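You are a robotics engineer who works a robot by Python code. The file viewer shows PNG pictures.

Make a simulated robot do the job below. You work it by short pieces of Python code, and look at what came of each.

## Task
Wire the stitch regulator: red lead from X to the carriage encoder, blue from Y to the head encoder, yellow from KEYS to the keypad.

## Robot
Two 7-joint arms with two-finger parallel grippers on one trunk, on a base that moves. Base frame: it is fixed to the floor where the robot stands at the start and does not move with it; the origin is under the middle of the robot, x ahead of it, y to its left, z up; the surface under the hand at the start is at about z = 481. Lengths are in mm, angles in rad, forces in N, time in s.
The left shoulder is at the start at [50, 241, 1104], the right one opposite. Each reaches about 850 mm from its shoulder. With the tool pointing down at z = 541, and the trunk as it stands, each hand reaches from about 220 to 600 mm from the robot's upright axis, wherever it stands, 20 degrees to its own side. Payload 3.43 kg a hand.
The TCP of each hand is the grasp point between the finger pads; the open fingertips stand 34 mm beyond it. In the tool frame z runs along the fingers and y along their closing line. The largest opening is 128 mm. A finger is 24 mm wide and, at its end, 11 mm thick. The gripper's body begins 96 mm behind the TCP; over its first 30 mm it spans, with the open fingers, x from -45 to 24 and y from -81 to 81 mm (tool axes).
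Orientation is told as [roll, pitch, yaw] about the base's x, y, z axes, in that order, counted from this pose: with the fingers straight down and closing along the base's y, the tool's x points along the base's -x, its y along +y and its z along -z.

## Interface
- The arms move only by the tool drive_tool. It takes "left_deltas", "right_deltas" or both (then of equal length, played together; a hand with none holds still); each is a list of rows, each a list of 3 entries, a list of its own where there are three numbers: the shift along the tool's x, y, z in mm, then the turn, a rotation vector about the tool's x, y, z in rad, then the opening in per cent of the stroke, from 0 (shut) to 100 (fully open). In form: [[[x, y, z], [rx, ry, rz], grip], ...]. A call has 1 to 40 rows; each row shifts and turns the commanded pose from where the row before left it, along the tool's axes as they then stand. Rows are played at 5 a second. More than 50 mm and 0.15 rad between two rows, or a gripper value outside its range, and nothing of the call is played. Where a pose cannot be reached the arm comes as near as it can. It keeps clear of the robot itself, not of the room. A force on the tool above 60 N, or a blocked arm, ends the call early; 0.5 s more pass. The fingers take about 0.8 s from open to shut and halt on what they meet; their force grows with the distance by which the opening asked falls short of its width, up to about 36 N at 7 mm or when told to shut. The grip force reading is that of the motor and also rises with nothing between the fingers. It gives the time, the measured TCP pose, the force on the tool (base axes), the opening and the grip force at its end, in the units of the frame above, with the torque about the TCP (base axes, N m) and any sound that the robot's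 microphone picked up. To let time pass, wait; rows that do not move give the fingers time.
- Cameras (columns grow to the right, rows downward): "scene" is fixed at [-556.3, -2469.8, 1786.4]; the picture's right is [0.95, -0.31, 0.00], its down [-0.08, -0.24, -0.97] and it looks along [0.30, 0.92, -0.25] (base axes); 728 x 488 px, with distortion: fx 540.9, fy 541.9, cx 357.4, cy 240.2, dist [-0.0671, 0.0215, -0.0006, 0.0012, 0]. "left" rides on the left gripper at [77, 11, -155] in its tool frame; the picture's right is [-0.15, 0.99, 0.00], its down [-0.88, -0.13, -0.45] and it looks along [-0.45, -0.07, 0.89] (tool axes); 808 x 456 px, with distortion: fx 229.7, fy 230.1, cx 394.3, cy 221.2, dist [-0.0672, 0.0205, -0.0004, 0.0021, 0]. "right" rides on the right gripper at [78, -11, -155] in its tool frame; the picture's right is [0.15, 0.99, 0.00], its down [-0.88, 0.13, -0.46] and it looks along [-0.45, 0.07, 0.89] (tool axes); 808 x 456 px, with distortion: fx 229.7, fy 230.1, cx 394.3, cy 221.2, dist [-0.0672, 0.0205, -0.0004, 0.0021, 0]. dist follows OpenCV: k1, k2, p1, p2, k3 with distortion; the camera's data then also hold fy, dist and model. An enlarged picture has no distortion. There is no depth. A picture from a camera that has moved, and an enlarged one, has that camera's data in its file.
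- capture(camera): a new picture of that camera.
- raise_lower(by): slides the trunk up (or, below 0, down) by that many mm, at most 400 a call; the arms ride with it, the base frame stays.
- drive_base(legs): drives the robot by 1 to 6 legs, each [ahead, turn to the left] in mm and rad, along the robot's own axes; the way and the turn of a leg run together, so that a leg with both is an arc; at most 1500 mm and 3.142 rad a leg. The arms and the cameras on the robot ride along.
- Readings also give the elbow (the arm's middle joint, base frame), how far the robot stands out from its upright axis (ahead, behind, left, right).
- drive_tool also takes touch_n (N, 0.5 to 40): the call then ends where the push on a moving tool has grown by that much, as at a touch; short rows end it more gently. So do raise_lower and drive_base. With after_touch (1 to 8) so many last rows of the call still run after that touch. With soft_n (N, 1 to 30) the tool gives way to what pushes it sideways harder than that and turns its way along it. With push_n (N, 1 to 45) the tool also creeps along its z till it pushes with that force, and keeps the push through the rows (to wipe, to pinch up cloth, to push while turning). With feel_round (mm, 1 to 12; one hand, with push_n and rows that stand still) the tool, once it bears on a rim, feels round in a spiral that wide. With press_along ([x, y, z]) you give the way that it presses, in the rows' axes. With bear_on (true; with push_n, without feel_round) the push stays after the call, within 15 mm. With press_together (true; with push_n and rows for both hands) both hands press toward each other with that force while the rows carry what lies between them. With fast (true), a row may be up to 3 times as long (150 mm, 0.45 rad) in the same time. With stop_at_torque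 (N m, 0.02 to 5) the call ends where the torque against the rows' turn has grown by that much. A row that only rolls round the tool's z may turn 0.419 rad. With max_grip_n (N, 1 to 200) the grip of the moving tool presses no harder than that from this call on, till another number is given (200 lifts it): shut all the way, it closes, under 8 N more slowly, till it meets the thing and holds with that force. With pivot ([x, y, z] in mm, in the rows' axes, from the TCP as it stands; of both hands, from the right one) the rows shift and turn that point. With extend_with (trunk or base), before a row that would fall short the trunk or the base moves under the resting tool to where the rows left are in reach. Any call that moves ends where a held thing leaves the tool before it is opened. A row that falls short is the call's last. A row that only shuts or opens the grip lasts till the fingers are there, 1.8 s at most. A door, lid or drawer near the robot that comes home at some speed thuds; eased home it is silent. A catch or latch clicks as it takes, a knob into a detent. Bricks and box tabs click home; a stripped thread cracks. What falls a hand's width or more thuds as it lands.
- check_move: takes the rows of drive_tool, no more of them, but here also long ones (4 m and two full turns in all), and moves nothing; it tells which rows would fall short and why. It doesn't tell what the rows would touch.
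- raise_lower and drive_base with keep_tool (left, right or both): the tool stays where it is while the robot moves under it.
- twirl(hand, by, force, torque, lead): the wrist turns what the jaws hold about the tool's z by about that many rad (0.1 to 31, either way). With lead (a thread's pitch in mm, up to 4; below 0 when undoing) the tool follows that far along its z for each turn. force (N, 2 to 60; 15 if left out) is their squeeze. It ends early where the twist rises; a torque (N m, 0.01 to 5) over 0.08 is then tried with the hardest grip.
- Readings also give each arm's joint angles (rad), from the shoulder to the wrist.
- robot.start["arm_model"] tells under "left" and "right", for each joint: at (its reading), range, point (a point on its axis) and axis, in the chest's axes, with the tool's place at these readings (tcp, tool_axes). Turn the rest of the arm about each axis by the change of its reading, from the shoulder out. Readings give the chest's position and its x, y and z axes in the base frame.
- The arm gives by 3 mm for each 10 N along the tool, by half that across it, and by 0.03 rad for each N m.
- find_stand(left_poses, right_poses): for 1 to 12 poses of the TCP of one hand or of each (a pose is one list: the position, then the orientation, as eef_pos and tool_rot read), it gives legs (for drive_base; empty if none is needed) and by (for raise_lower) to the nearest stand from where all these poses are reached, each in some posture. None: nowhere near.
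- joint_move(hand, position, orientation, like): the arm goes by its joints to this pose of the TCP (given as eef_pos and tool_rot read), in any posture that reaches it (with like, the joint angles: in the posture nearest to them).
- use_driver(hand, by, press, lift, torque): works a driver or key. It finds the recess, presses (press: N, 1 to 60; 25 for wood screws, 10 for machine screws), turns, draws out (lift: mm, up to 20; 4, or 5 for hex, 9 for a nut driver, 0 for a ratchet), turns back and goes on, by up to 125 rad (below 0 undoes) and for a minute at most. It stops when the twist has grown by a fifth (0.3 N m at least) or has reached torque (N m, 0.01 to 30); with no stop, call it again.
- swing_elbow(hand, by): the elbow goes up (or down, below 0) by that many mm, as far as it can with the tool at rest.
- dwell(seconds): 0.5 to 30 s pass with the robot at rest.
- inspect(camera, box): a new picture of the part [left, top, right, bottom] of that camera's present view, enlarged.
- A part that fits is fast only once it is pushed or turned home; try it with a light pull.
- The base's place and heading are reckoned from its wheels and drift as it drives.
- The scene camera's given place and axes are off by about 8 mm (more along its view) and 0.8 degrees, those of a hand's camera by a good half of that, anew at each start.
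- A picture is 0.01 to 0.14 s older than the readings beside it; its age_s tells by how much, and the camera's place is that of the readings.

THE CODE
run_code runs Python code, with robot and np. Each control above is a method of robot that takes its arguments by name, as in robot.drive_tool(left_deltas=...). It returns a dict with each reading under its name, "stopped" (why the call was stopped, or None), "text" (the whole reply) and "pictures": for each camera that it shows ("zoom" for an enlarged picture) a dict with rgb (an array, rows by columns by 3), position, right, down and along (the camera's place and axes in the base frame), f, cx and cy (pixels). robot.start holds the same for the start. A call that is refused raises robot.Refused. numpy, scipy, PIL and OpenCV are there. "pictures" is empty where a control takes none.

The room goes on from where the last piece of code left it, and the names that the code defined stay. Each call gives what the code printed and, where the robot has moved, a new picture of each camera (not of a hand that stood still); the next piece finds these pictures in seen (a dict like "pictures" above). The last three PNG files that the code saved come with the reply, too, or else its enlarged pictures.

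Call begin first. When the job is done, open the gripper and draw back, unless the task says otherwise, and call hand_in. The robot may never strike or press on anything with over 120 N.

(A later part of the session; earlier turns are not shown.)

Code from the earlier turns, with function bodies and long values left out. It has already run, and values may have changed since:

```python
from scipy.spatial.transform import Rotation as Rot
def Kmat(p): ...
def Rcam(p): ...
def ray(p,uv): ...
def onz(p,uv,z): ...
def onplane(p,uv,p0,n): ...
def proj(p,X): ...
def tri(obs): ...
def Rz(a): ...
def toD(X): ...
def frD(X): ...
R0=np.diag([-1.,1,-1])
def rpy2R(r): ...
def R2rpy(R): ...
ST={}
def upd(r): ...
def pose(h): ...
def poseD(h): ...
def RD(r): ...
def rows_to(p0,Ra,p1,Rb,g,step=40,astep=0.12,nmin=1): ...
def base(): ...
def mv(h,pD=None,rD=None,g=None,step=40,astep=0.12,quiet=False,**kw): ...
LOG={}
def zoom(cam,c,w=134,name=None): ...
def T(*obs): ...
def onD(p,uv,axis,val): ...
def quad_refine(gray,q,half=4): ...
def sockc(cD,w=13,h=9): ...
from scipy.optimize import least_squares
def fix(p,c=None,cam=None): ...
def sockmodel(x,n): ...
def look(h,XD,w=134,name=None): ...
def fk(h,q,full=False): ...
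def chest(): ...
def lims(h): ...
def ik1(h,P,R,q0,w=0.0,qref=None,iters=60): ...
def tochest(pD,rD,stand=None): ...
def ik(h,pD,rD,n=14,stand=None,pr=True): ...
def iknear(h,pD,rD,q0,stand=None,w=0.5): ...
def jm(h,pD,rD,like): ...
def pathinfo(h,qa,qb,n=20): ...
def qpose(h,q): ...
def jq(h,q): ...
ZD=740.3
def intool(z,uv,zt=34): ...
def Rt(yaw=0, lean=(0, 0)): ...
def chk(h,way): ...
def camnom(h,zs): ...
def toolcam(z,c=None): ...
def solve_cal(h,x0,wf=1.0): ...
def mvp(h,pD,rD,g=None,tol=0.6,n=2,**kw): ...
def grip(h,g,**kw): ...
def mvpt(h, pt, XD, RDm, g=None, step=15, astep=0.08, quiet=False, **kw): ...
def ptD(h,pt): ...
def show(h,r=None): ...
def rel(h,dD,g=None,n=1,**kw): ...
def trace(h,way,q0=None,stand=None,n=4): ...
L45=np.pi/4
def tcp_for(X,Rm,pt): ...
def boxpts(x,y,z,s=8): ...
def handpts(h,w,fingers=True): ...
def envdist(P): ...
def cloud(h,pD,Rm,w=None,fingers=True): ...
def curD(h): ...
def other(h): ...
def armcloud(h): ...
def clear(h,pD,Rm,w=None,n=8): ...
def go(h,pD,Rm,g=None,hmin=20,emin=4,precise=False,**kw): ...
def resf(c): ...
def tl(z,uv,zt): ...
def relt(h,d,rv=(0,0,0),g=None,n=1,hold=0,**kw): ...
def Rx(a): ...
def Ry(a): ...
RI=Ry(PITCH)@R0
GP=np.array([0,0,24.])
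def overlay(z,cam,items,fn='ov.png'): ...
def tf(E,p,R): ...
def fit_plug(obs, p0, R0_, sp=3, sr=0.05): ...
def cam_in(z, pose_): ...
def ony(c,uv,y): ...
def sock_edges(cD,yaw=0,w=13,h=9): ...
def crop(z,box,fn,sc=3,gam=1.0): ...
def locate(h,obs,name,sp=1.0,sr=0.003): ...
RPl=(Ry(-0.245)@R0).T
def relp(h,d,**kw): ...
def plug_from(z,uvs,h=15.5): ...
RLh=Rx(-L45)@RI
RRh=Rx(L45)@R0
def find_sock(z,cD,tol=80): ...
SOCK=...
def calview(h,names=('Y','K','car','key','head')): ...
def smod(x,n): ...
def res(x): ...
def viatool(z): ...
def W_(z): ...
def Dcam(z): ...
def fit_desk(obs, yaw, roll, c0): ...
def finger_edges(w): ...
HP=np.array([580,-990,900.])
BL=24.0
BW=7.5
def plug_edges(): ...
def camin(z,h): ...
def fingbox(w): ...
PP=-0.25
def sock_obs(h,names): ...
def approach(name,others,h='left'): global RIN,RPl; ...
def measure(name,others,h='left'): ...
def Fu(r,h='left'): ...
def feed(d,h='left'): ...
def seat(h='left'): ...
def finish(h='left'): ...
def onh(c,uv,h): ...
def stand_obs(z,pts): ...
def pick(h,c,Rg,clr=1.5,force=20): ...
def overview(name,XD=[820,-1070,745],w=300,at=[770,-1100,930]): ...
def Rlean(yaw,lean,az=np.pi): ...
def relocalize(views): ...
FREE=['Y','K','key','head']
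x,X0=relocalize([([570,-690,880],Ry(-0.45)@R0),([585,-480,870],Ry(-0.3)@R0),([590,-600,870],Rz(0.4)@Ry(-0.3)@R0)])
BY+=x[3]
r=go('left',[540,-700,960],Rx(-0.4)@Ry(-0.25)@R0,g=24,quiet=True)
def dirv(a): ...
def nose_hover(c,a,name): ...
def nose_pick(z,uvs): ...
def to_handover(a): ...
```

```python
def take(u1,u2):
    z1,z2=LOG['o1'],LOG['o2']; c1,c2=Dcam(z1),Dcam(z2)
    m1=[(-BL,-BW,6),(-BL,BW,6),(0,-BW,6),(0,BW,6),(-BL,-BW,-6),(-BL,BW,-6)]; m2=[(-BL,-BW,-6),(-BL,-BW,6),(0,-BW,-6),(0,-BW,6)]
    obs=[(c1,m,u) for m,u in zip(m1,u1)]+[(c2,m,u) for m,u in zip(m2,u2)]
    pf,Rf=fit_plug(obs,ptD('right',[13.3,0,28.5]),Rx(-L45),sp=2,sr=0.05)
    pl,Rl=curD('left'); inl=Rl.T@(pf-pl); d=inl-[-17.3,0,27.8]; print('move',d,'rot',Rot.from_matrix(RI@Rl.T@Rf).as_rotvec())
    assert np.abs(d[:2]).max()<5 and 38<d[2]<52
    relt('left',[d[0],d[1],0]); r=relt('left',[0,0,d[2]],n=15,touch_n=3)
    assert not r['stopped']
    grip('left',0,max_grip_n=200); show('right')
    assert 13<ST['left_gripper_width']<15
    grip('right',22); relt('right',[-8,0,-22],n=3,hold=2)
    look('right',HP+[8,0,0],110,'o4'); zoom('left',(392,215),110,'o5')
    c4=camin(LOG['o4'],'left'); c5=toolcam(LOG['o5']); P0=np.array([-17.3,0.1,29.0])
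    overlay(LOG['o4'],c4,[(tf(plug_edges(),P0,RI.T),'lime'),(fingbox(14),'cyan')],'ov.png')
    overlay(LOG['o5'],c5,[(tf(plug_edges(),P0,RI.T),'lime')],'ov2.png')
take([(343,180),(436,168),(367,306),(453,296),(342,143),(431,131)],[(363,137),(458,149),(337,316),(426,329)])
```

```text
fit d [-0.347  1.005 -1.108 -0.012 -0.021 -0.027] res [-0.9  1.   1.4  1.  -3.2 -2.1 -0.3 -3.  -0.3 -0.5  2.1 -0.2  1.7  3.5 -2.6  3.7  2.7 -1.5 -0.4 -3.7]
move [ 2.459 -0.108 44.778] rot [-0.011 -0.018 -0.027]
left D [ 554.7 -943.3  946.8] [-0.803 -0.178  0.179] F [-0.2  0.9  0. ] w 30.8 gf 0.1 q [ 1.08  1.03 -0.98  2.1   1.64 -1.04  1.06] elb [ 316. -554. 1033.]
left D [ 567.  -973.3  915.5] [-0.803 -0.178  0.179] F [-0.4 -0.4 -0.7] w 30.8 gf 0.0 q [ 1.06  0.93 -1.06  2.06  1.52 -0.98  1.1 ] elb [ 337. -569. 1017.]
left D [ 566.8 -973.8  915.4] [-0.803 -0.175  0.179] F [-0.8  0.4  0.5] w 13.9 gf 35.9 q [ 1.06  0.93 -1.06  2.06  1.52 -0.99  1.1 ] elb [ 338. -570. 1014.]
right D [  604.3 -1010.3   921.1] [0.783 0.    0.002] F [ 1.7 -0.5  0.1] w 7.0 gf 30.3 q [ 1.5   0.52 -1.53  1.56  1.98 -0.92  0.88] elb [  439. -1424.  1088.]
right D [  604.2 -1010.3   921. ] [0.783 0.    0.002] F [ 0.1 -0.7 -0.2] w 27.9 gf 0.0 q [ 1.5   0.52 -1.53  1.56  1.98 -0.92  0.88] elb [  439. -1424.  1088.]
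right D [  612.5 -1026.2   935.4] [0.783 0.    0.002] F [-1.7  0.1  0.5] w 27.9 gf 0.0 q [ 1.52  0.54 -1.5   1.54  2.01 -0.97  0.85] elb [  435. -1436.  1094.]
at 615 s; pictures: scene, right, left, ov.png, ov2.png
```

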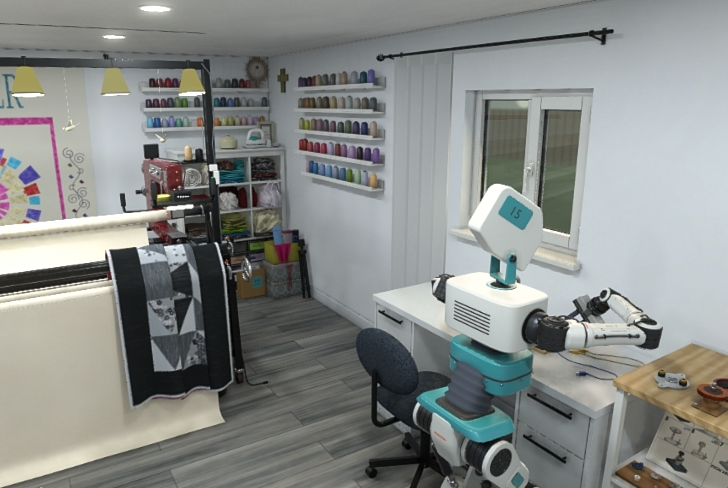

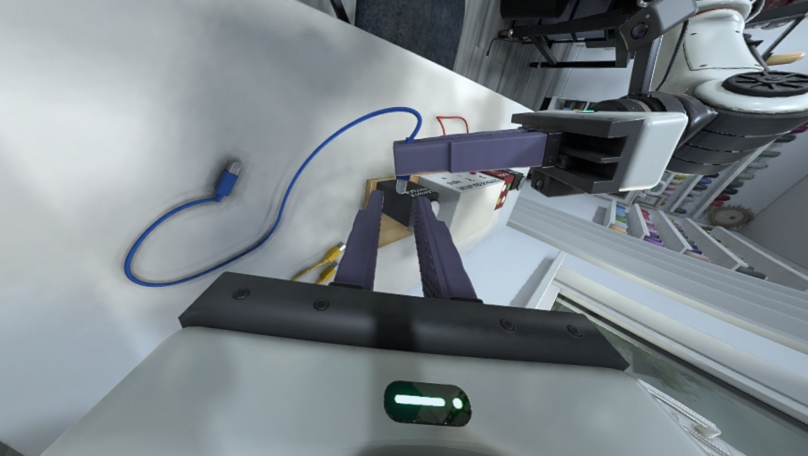

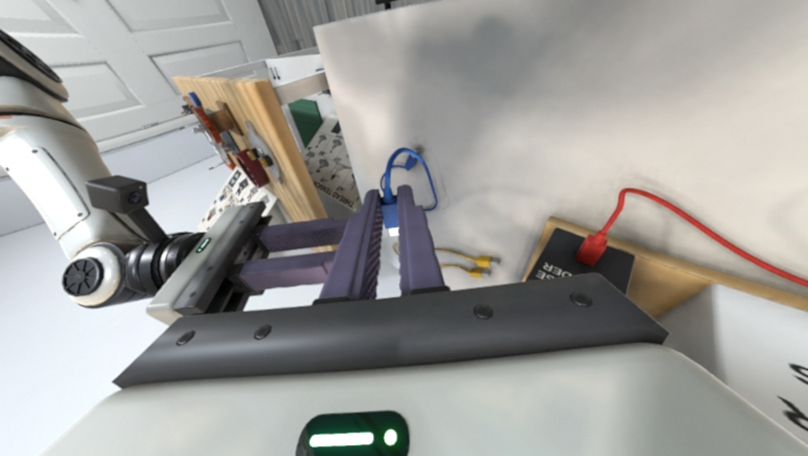

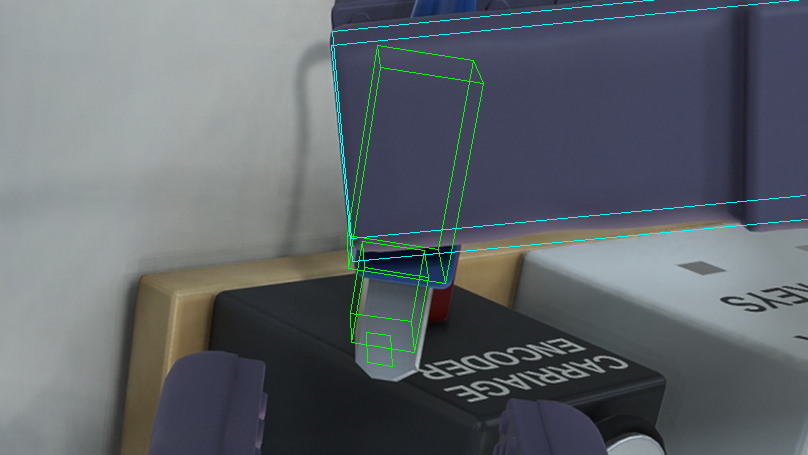

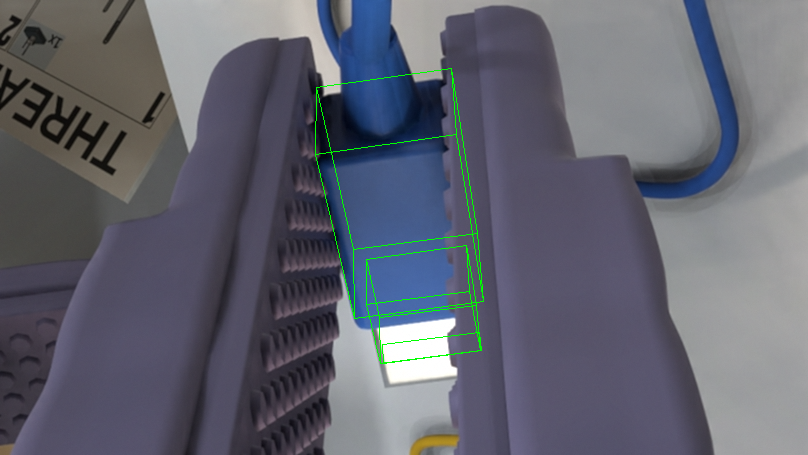

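```python
PF=np.array([-18.4,0.2,28.3])
def park_right():
    relt('right',[-10,0,-50],n=2); go('right',[600,-1170,1010],Rx(0.4)@R0,quiet=True)
park_right()
RIN=Rz(BY)@Ry(PP)@R0
r=go('left',tcp_for([585,-860,880],RIN,PF),RIN,step=15,astep=0.07,quiet=True)
r=go('left',tcp_for([600,-664,860],RIN,PF),RIN,step=15,touch_n=3)
r=go('left',tcp_for([625,-664,815],RIN,PF),RIN,step=10,touch_n=3)
d=approach('Y',['K','key'])
```

```text
right D [  623.8 -1061.9   971.3] [0.783 0.    0.002] F [-0.5  0.1 -0.2] w 27.9 gf 0.1 q [ 1.56  0.61 -1.46  1.52  2.07 -1.07  0.79] elb [  424. -1452.  1108.]
left D [ 576.6 -664.8  880.8] [-0.004 -0.254 -0.006] F [ 0.3 -0.3 -0.1] w 13.9 gf 36.2 q [ 1.25  1.3  -1.19  1.91  1.38 -1.46  0.58] elb [ 257. -513. 1080.]
left D [ 598.3 -664.8  838.7] [-0.004 -0.254 -0.006] F [-0.6 -0.   0. ] w 13.9 gf 36.1 q [ 1.19  1.24 -1.22  1.81  1.32 -1.37  0.56] elb [ 273. -522. 1066.]
left D [ 605.2 -664.3  812.7] [-0.003 -0.253  0.004] F [-1.  1.  0.] w 13.9 gf 36.6 q [ 1.21  1.21 -1.31  1.77  1.3  -1.3   0.57] elb [ 279. -523. 1062.]
shift D [-0.774  0.637 -0.202] rot [-0.    -0.     0.001] rms 0.21609120607670262
socket in plug frame [23.101  0.42  -0.747]
at 634 s; pictures: scene, right, left, ov.png
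```

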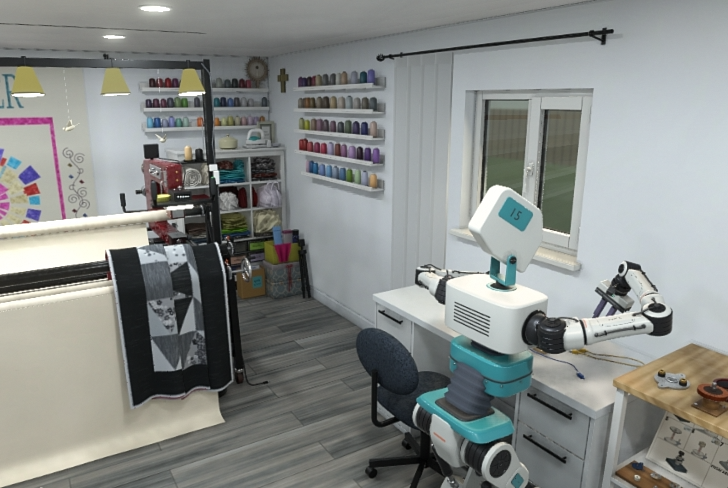

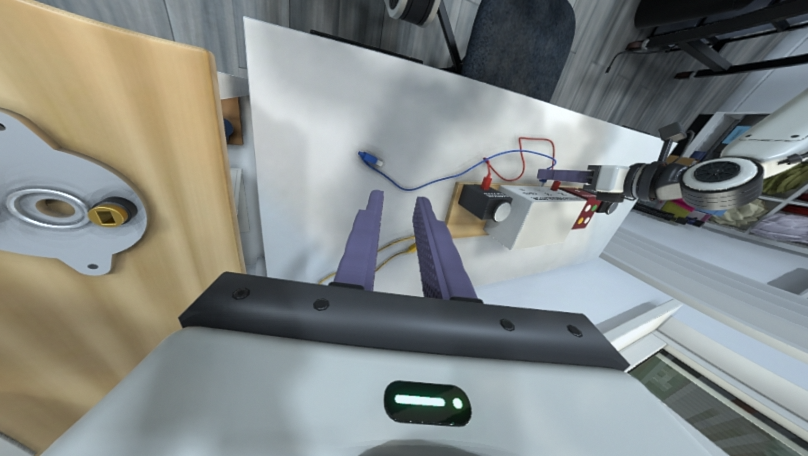

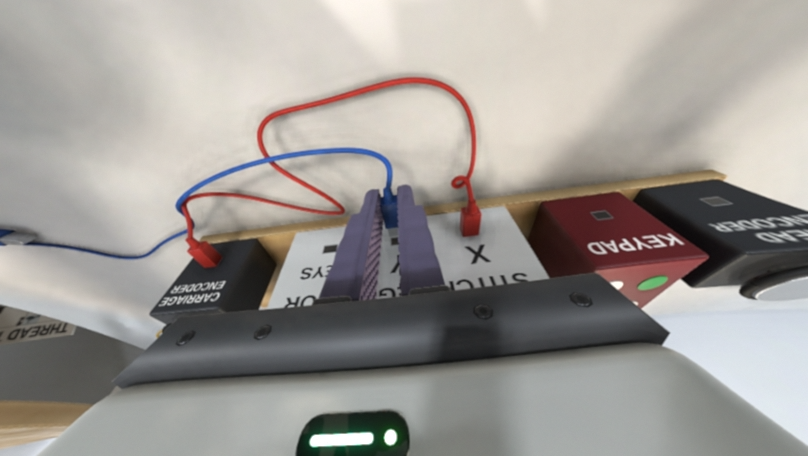

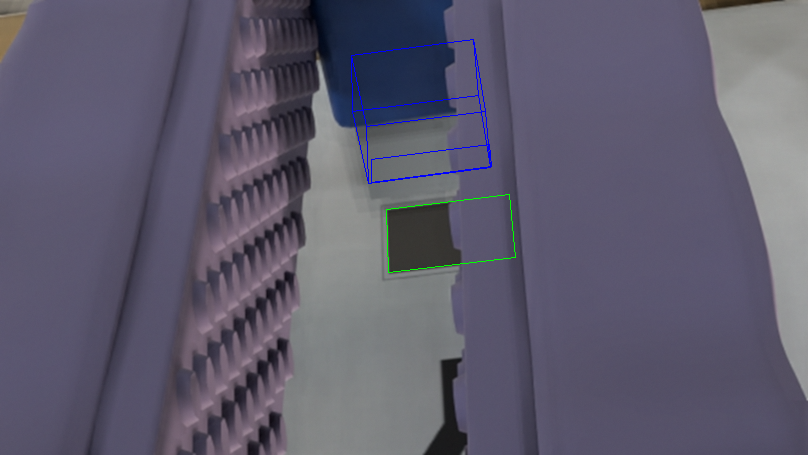

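```python
def insert(d,name):
    r=feed(d)
    depth=ptD('left',PF)[0]-(SOCK[name][0]-12.5); print('depth',depth)
    if r['stopped'] or depth<3.2: print('not in'); return False
    return seat()
ok=insert(d,'Y'); print(ok)
```

```text
left D [ 613.  -665.4  811.4] [-0.002 -0.25   0.001] F [-0.3 -0.2 -0.5] w 13.9 gf 36.2 q [ 1.21  1.18 -1.31  1.74  1.3  -1.31  0.56] elb [ 288. -528. 1060.]
   front [ 637.794 -665.207  788.532] mean F [ 0.189 -0.069 -0.06 ]
left D [ 620.6 -664.5  811.9] [-0.002 -0.247 -0.001] F [-3.  -0.1  0.2] w 13.9 gf 36.1 q [ 1.22  1.16 -1.31  1.7   1.3  -1.31  0.54] elb [ 293. -532. 1056.]
   front [ 645.396 -664.338  788.957] mean F None
depth 3.936950058838079
left D [ 622.9 -665.   813. ] [ 0.    -0.245  0.001] F [-6.9  0.9  2.4] w 13.9 gf 36.0 q [ 1.22  1.15 -1.31  1.69  1.3  -1.32  0.54] elb [ 295. -532. 1057.]
   front [ 647.577 -664.805  790.008] mean F [-6.413  1.361  2.56 ]
left D [ 623.7 -662.9  812.8] [-0.003 -0.243 -0.002] F [-8.4  0.2  3.3] w 13.9 gf 36.0 q [ 1.22  1.15 -1.3   1.68  1.3  -1.32  0.54] elb [ 298. -533. 1060.]
   front [ 648.395 -662.811  789.758] mean F [-8.261  0.359  2.98 ]
left D [ 623.3 -665.   811.9] [-0.002 -0.241  0.   ] F [-9.8  0.6  3.5] w 13.9 gf 35.9 q [ 1.22  1.15 -1.3   1.68  1.3  -1.32  0.54] elb [ 299. -534. 1057.]
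   front [ 647.898 -664.889  788.809] mean F [-10.059   0.595   3.58 ]
left D [ 626.2 -664.1  811.7] [-0.002 -0.243 -0.002] F [-8.   0.9  2.5] w 13.9 gf 35.5 q [ 1.22  1.14 -1.3   1.67  1.3  -1.32  0.53] elb [ 299. -533. 1057.]
   > heard: snap
   front [ 650.861 -664.037  788.658] mean F [-8.157  0.281  2.98 ]
True
at 644 s; pictures: scene, left, 757_zoom.png, 762_zoom.png
```

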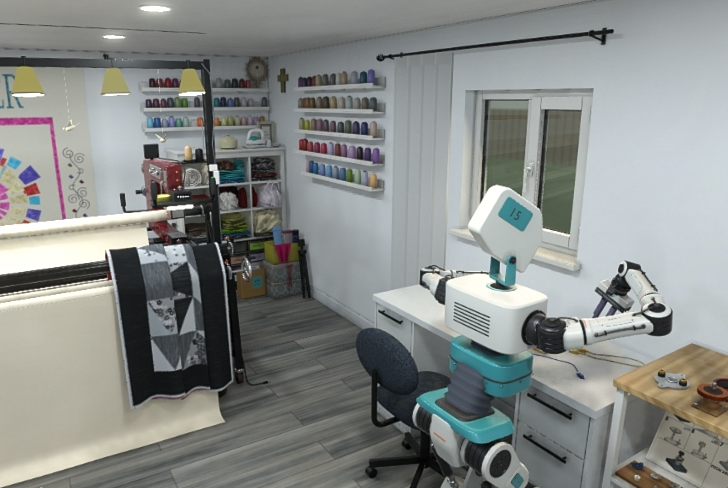

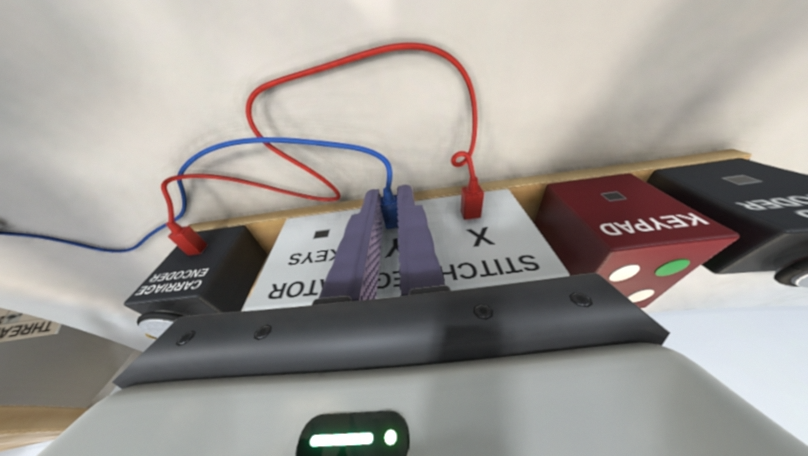

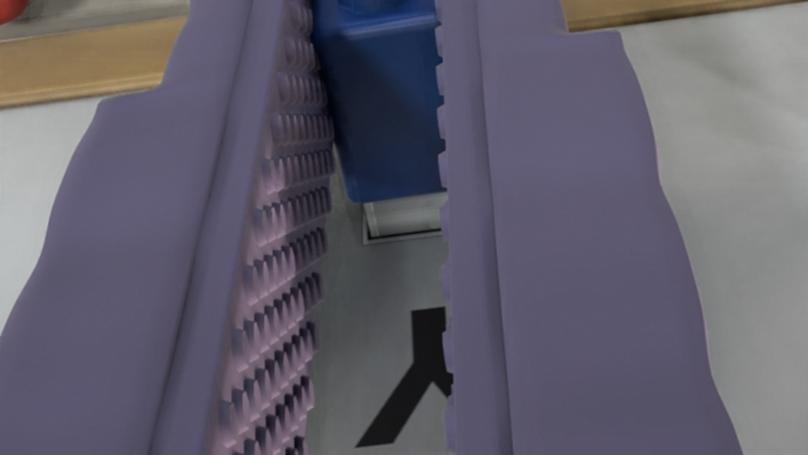

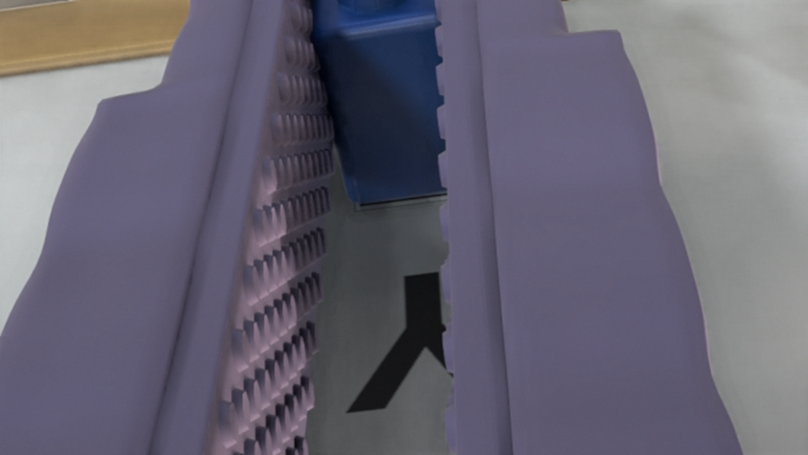

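```python
def finish(h='left'):
    def step(dx,n=1):
        r=upd(robot.drive_tool(**{h+'_deltas':[[[float(a) for a in RPl@np.array([dx/n,0,0])],[0,0,0],0]]*n+[[[0,0,0],[0,0,0],0]]*3}))
        print('  %+.1f'%dx,ptD(h,PF).round(1),Fu(r,h).round(1),[l for l in r['text'].split('\n') if 'heard' in l]); return Fu(r,h)[0]
    for i in range(5):
        f=step(1.2,2)
        if f<-12: break
    f=step(max(-4.5,f/2.6),4)
    for i in range(5):
        if f>2.3: break
        f=step(-0.9)
    zoom(h,(393,232),110,'ins4')
    step(f/2.6+0.3)
    grip(h,22); relt(h,[0,0,-60],n=4)
finish()
r=go('left',[540,-700,960],Rx(-0.4)@Ry(-0.25)@R0,g=24,quiet=True)
r=go('right',[620,-1100,900],Rt(0),g=100); upd(robot.dwell(seconds=0.5))
z=look('right',[630,-1120,750],200,'v1')
```

```text
+1.2 [ 652.8 -664.9  791. ] [-8.   0.4  2.8] []
  +1.2 [ 653.2 -665.   791. ] [-9.9  0.5  3.5] []
  +1.2 [ 653.2 -664.9  791. ] [-12.    1.5   3.7] []
  -4.5 [ 653.3 -664.8  791. ] [-4.3  1.   1.4] []
  -0.9 [ 653.3 -664.8  790.9] [-2.6  0.8  1.4] []
  -0.9 [ 653.2 -664.8  790.9] [0.  2.  1.3] []
  -0.9 [ 653.2 -664.9  790.9] [2.9 2.  0.4] []
  +1.4 [ 653.2 -664.8  790.9] [0.7 0.5 0.6] []
left D [ 628.7 -665.6  811.3] [-0.003 -0.248 -0.001] F [ 0.2 -0.5 -0.5] w 29.1 gf 0.0 q [ 1.22  1.14 -1.3   1.67  1.3  -1.31  0.53] elb [ 299. -536. 1054.]
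left D [ 613.2 -663.5  870.5] [ 0.    -0.254 -0.002] F [-0.8  0.5 -0.3] w 29.1 gf 0.0 q [ 1.29  1.2  -1.23  1.76  1.36 -1.45  0.55] elb [ 287. -525. 1075.]
right D [  617.3 -1098.6   901.2] [-0.004  0.002 -0.001] F [ 0.4 -0.   0.2] w 127.9 gf 0.0 q [ 1.75  0.26 -1.74  1.36  1.77 -1.5   1.08] elb [  459. -1354.  1157.]
at 657 s; pictures: scene, right, left, 771_zoom.png, 779_zoom.png
```

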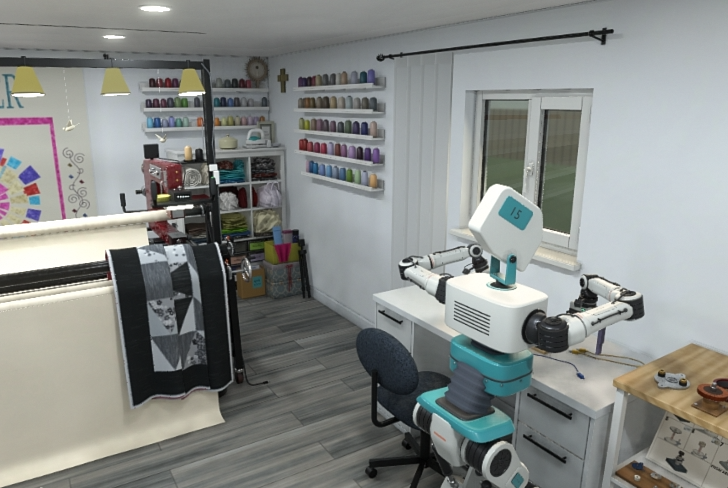

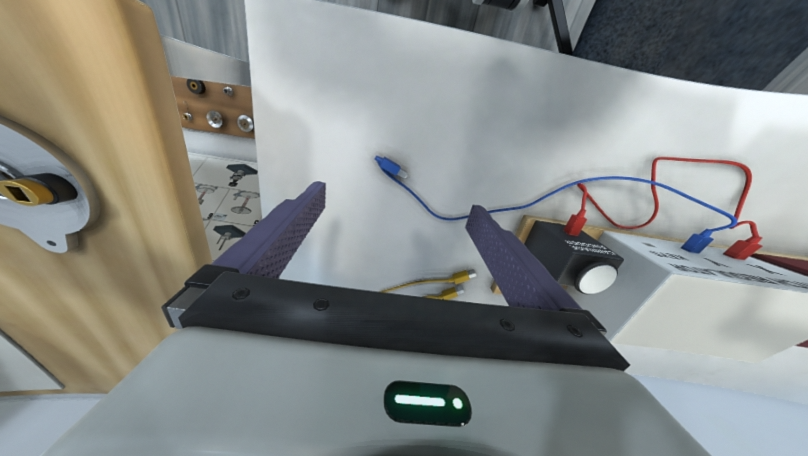

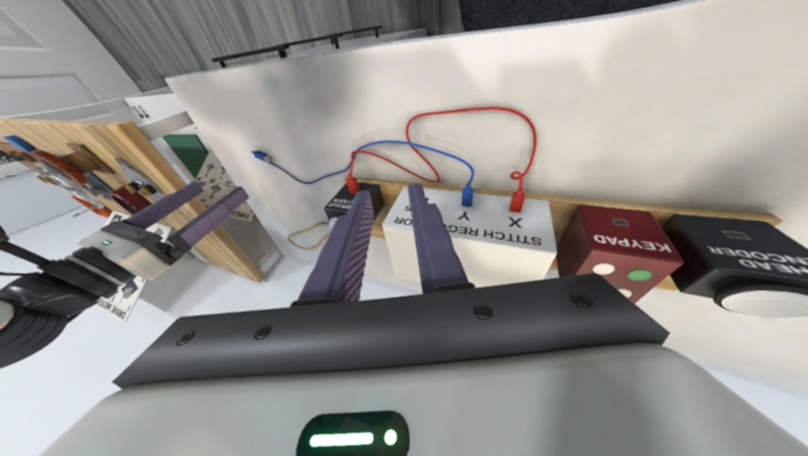

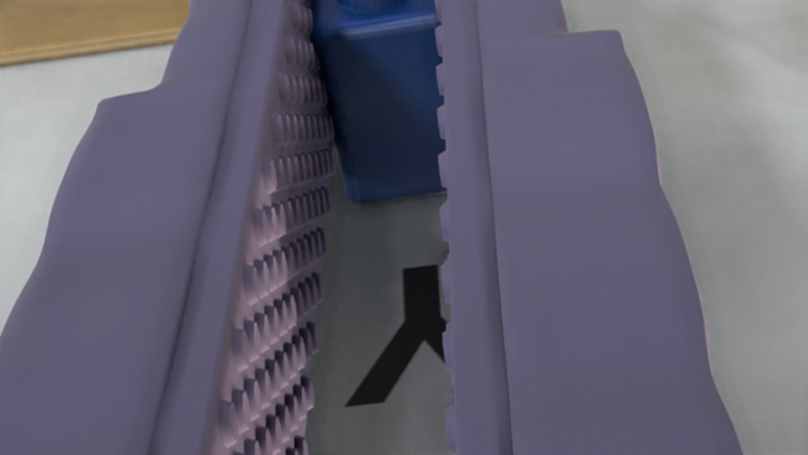

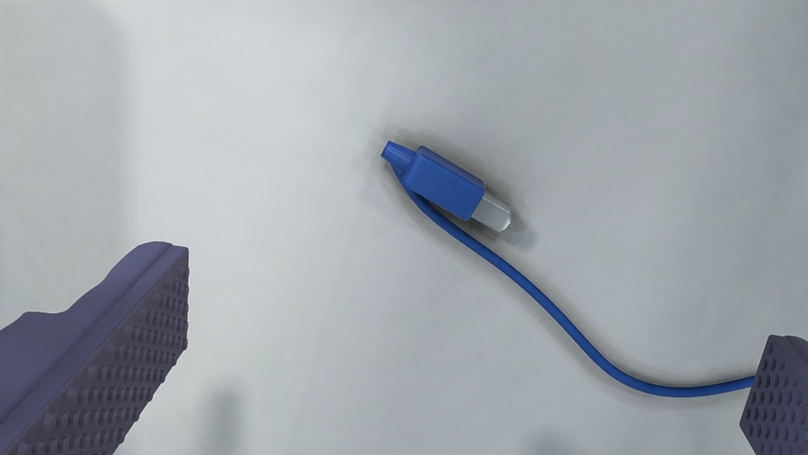

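```python
z=zoom('right',(392,170),70,'v2')
z=zoom('scene',(580,373),36,'v3')
r=go('right',[560,-1150,830],Rz(0.0)@Ry(-0.7)@R0,quiet=True); upd(robot.dwell(seconds=0.5))
z=look('right',[620,-1125,750],110,'v4')
```

```text
at 659 s; pictures: scene, right, 781_zoom.png, 782_zoom.png, 786_zoom.png
```

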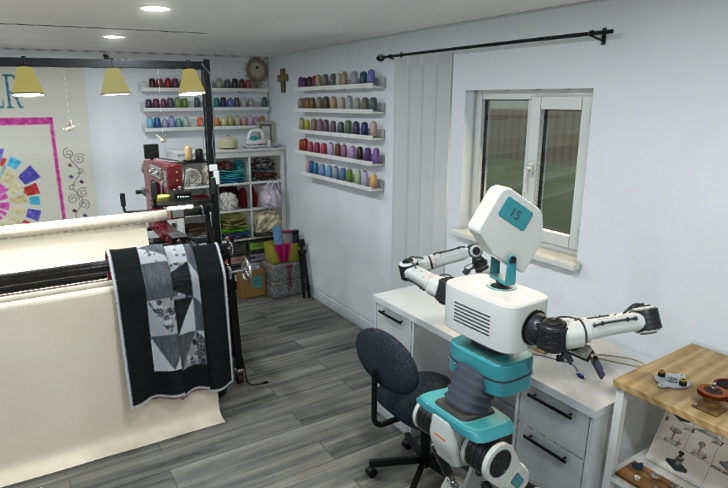

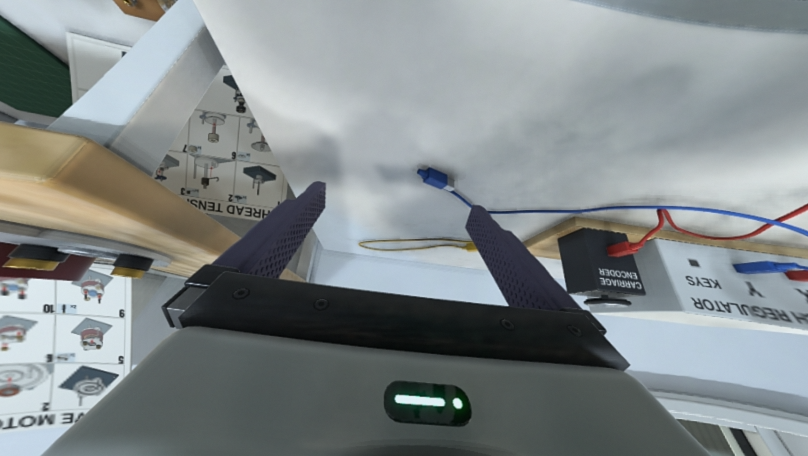

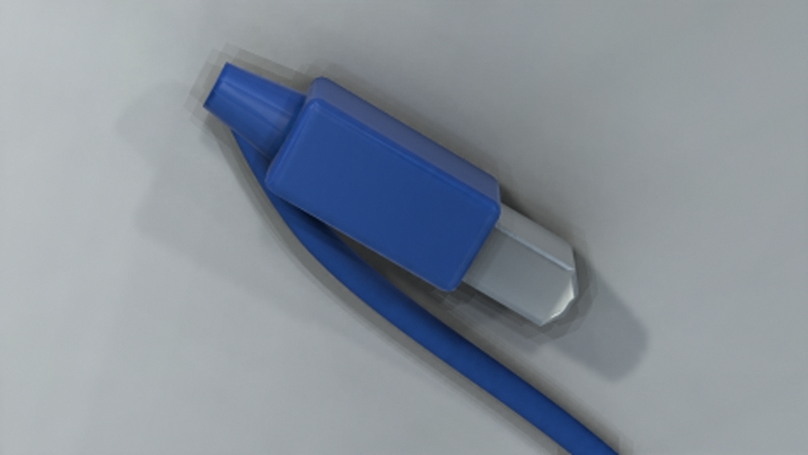

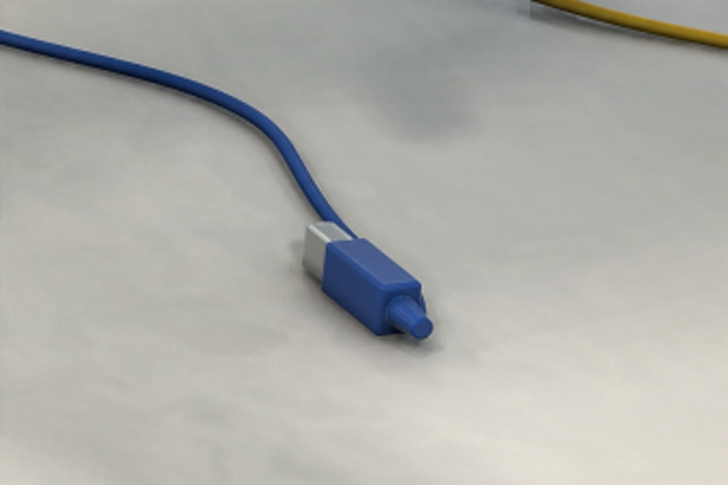

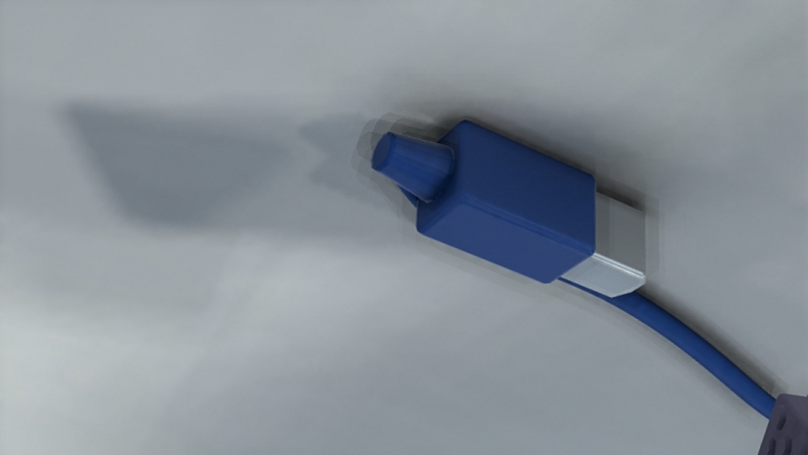

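```python
c,a=plug_from(LOG['v2'],[(502,205),(455,294),(264,185),(315,95)],15)
r=go('right',[600,-1120,870],Rt(0.5),g=14,quiet=True)
r=go('right',np.array([c[0],c[1],802.])+25.3*dirv(a),Rt(a),precise=True)
z=zoom('right',(402,178),134,'v5')
```

```text
centre [  611.072 -1108.759   755.3  ] dir 1.198367659704323 len 25.354152272150547 wid 11.892349461670925 11.982701259454426
right D [  620.  -1084.4   802.8] [-0.002 -0.001  1.201] F [-0.3 -0.5  0.4] w 18.0 gf 0.0 q [ 1.65  0.19 -1.9   1.31  1.73 -1.28 -0.12] elb [  466. -1332.  1121.]
at 666 s; pictures: scene, right, 794_zoom.png
```

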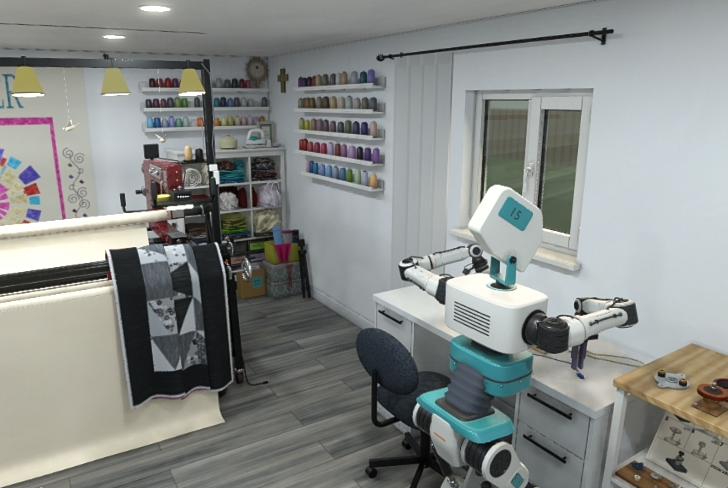

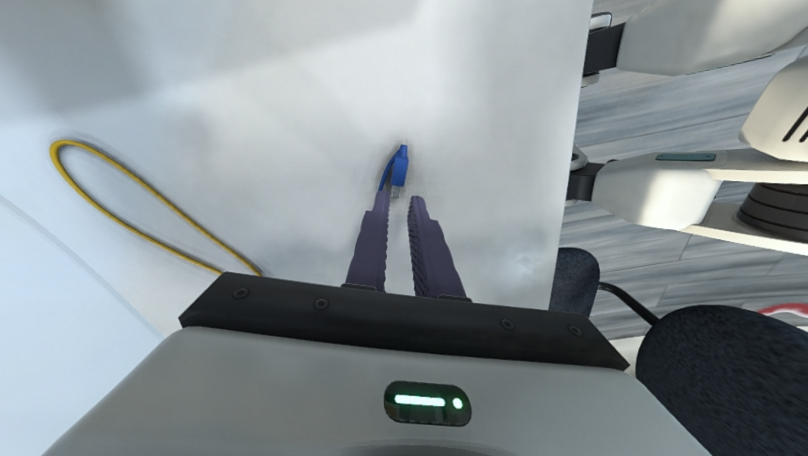

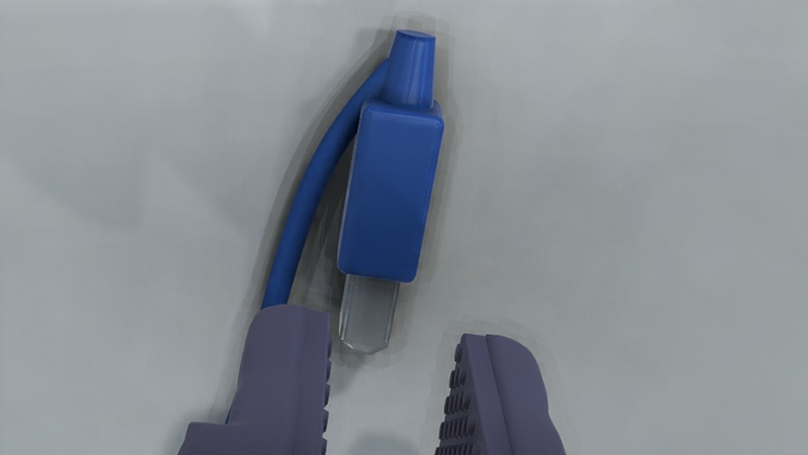

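```python
def nose_pick(z,uvs,zg=776.6,lift=(0,0,50)):
    zt=curD('right')[0][2]-(ZD+15)
    C=np.array([tl(z,uv,zt) for uv in uvs]); f=(C[0]+C[1])/2; b=(C[2]+C[3])/2; ang=np.arctan2(b[1]-f[1],b[0]-f[0]); print('front',f,'ang',ang,'len',np.linalg.norm(b-f))
    d=f-Rz(ang)@np.array([13.3,0,0])
    relt('right',[d[0],d[1],0],rv=[0,0,ang])
    r=relt('right',[0,0,curD('right')[0][2]-zg],n=12,touch_n=2.5)
    r=grip('right',0,max_grip_n=32)
    r=rel('right',lift,n=6,touch_n=3)
    assert 5.5<ST['right_gripper_width']<8.5
nose_pick(LOG['v5'],[(337,271),(414,283),(445,120),(363,108)],779.6,(-15,40,70))
z=zoom('right',(402,178),200)
```

```text
front [13.863 -3.186 47.5  ] ang 0.004789729661109251 len 25.07156971581143
right D [  622.8 -1085.3   802.4] [-0.002 -0.001  1.192] F [-0.5  0.5  0. ] w 18.0 gf 0.1 q [ 1.65  0.19 -1.9   1.3   1.73 -1.28 -0.12] elb [  466. -1332.  1117.]
right D [  620.7 -1085.8   778.7] [-0.002 -0.001  1.192] F [ 0.2 -0.6 -1.1] w 18.0 gf 0.1 q [ 1.6   0.18 -1.92  1.28  1.7  -1.25 -0.12] elb [  465. -1331.  1104.]
right D [  622.6 -1085.5   778.9] [-0.002 -0.001  1.192] F [ 0.2 -0.1 -0.6] w 6.9 gf 29.5 q [ 1.6   0.18 -1.92  1.28  1.7  -1.25 -0.12] elb [  465. -1331.  1104.]
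right D [  606.  -1046.2   848.8] [-0.002  0.     1.195] F [ 0.6 -0.9 -1.1] w 6.9 gf 29.9 q [ 1.72  0.11 -1.84  1.3   1.78 -1.36 -0.05] elb [  467. -1305.  1142.]
at 674 s; pictures: scene, right, 800_zoom.png
```

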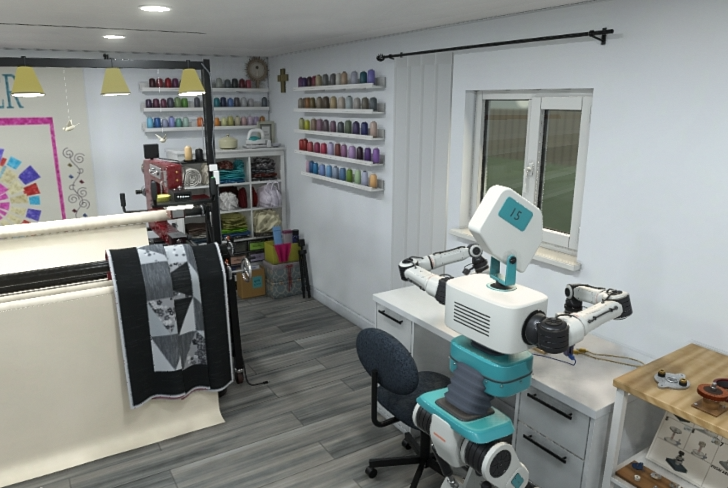

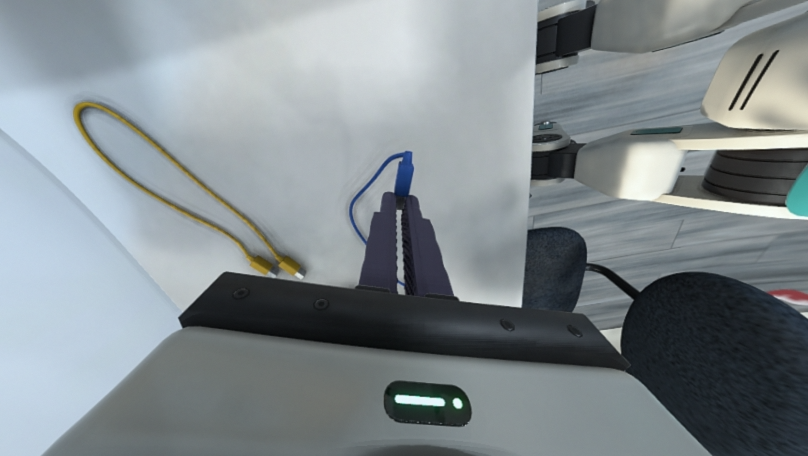

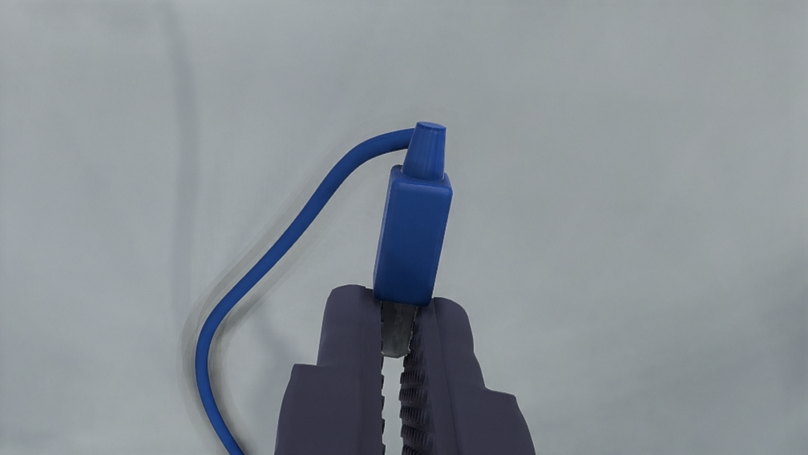

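```python
def to_handover(a,zc=28.8):
    PBc=[25.3,0,zc]
    go('right',tcp_for([585,-1005,880],Rt(a/2),PBc),Rt(a/2),step=15,astep=0.09,quiet=True)
    go('right',tcp_for(HP,RRh,PBc),RRh,step=15,astep=0.08,precise=True)
    tg=tcp_for(HP-[4.5,0,0],RLh,GP)
    go('left',tg-45*RLh[:,2],RLh,g=24,precise=True,hmin=10)
    look('left',HP,134,'o1'); look('right',HP,134,'o2')
to_handover(1.2,31)
```

```text
right D [  606.  -1013.1   921.8] [ 0.784 -0.001  0.007] F [-0.2  0.  -0.1] w 6.9 gf 29.7 q [ 1.58  0.52 -1.63  1.56  2.07 -0.87  0.84] elb [  436. -1428.  1107.]
left D [ 560.5 -943.4  947.5] [-0.806 -0.176  0.182] F [-0.1  0.3 -0.6] w 31.2 gf 0.0 q [ 1.24  1.06 -1.16  2.08  1.7  -0.96  1.04] elb [ 321. -547. 1054.]
at 685 s; pictures: scene, right, left, 814_zoom.png, 816_zoom.png
```

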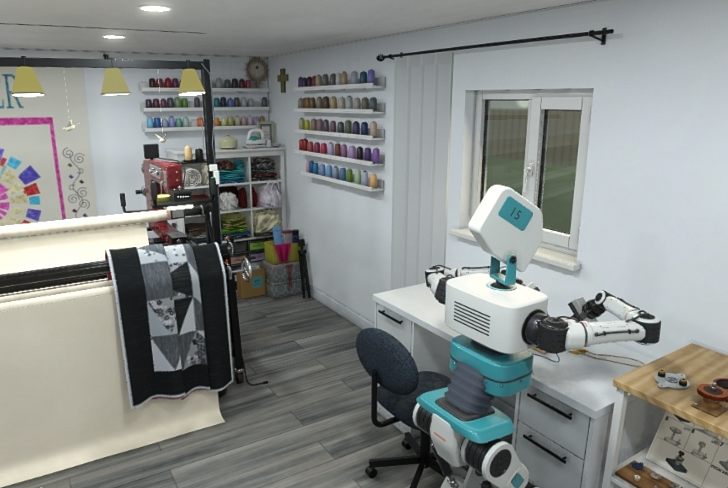

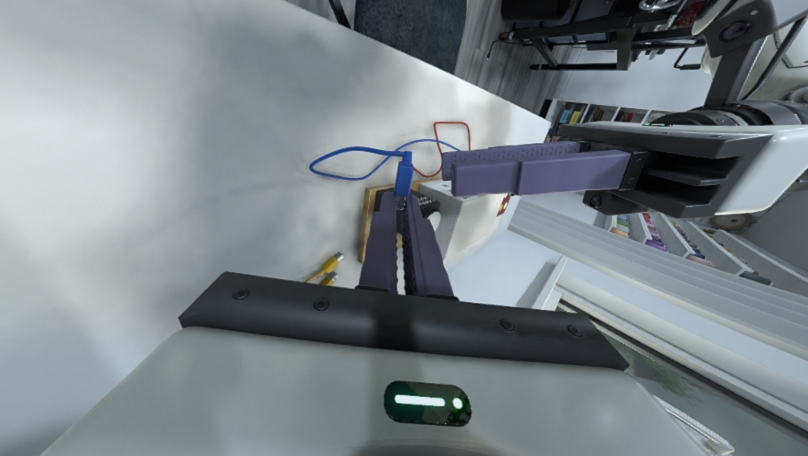

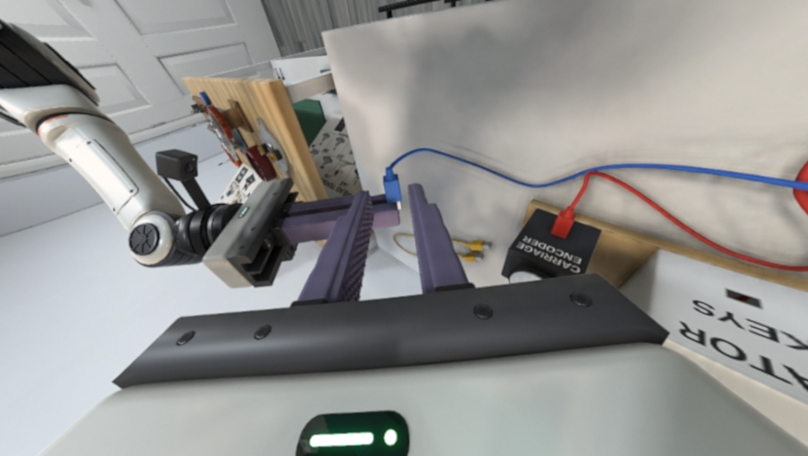

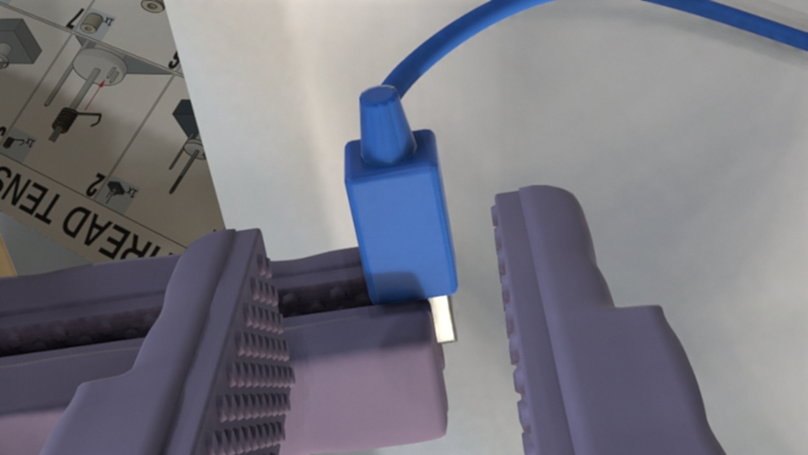

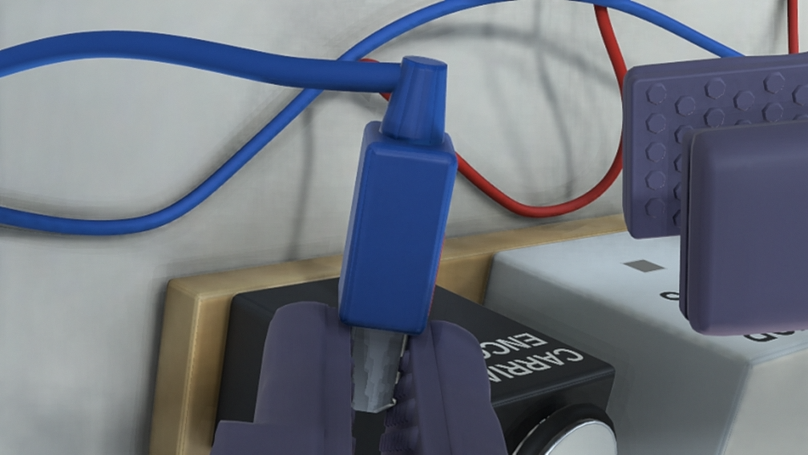

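```python
def take(u1,u2,zc=28.5):
    z1,z2=LOG['o1'],LOG['o2']; c1,c2=Dcam(z1),Dcam(z2)
    m1=[(-BL,-BW,6),(-BL,BW,6),(0,-BW,6),(0,BW,6),(-BL,-BW,-6),(-BL,BW,-6)]; m2=[(-BL,-BW,-6),(-BL,-BW,6),(0,-BW,-6),(0,-BW,6)]
    obs=[(c1,m,u) for m,u in zip(m1,u1)]+[(c2,m,u) for m,u in zip(m2,u2)]
    pf,Rf=fit_plug(obs,ptD('right',[13.3,0,zc]),Rx(-L45),sp=2,sr=0.05)
    pl,Rl=curD('left'); inl=Rl.T@(pf-pl); d=inl-[-17.3,0,27.8]; print('move',d,'rot',Rot.from_matrix(RI@Rl.T@Rf).as_rotvec())
    assert np.abs(d[:2]).max()<6 and 38<d[2]<52
    relt('left',[d[0],d[1],0]); r=relt('left',[0,0,d[2]],n=15,touch_n=3)
    assert not r['stopped']
    grip('left',0,max_grip_n=200); show('right')
    assert 13<ST['left_gripper_width']<15
    grip('right',22); relt('right',[-8,0,-22],n=3,hold=2)
    look('right',HP+[8,0,0],110,'o4'); zoom('left',(392,215),110,'o5')
    c4=camin(LOG['o4'],'left'); c5=toolcam(LOG['o5']); P0=np.array([-17.3,0.1,29.0])
    overlay(LOG['o4'],c4,[(tf(plug_edges(),P0,RI.T),'lime'),(fingbox(14),'cyan')],'ov.png')
    overlay(LOG['o5'],c5,[(tf(plug_edges(),P0,RI.T),'lime')],'ov2.png')
take([(345,179),(439,167),(371,305),(458,292),(345,142),(433,128)],[(363,143),(458,155),(338,322),(425,335)],31)
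```

```text
fit d [-0.392  0.425 -0.584 -0.016 -0.02  -0.012] res [-0.1  0.5  0.9 -0.8 -2.7 -2.5 -1.  -1.5 -0.6 -0.7  2.5  0.4  2.2  4.  -2.3  4.5  1.5 -1.9  0.2 -4. ]
move [ 3.44   0.779 45.559] rot [-0.011 -0.017 -0.013]
left D [ 556.1 -944.3  946.2] [-0.804 -0.176  0.181] F [ 0.7  0.7 -0.8] w 31.2 gf 0.0 q [ 1.23  1.06 -1.16  2.1   1.69 -0.95  1.05] elb [ 316. -548. 1055.]
left D [ 568.  -975.9  915.4] [-0.804 -0.175  0.181] F [-0.9 -0.6 -0.3] w 31.2 gf 0.0 q [ 1.21  0.96 -1.24  2.05  1.57 -0.89  1.1 ] elb [ 343. -566. 1041.]
left D [ 568.4 -975.8  915.6] [-0.8   -0.169  0.178] F [-0.2  0.5  0.3] w 13.7 gf 35.9 q [ 1.22  0.96 -1.24  2.05  1.58 -0.9   1.1 ] elb [ 344. -567. 1042.]
right D [  605.9 -1013.    922. ] [0.783 0.    0.005] F [ 0.5 -0.5 -0.1] w 6.9 gf 29.4 q [ 1.58  0.52 -1.63  1.56  2.07 -0.87  0.84] elb [  436. -1428.  1107.]
right D [  605.9 -1013.    922. ] [0.783 0.    0.005] F [-0.1  1.2  0.1] w 28.1 gf 0.0 q [ 1.58  0.52 -1.63  1.56  2.07 -0.87  0.84] elb [  436. -1428.  1107.]
right D [  613.3 -1028.8   938.7] [0.783 0.001 0.007] F [-0.2  0.4 -0.7] w 28.1 gf 0.1 q [ 1.6   0.55 -1.6   1.54  2.1  -0.93  0.81] elb [  435. -1437.  1111.]
at 692 s; pictures: scene, right, left, ov.png, ov2.png
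```

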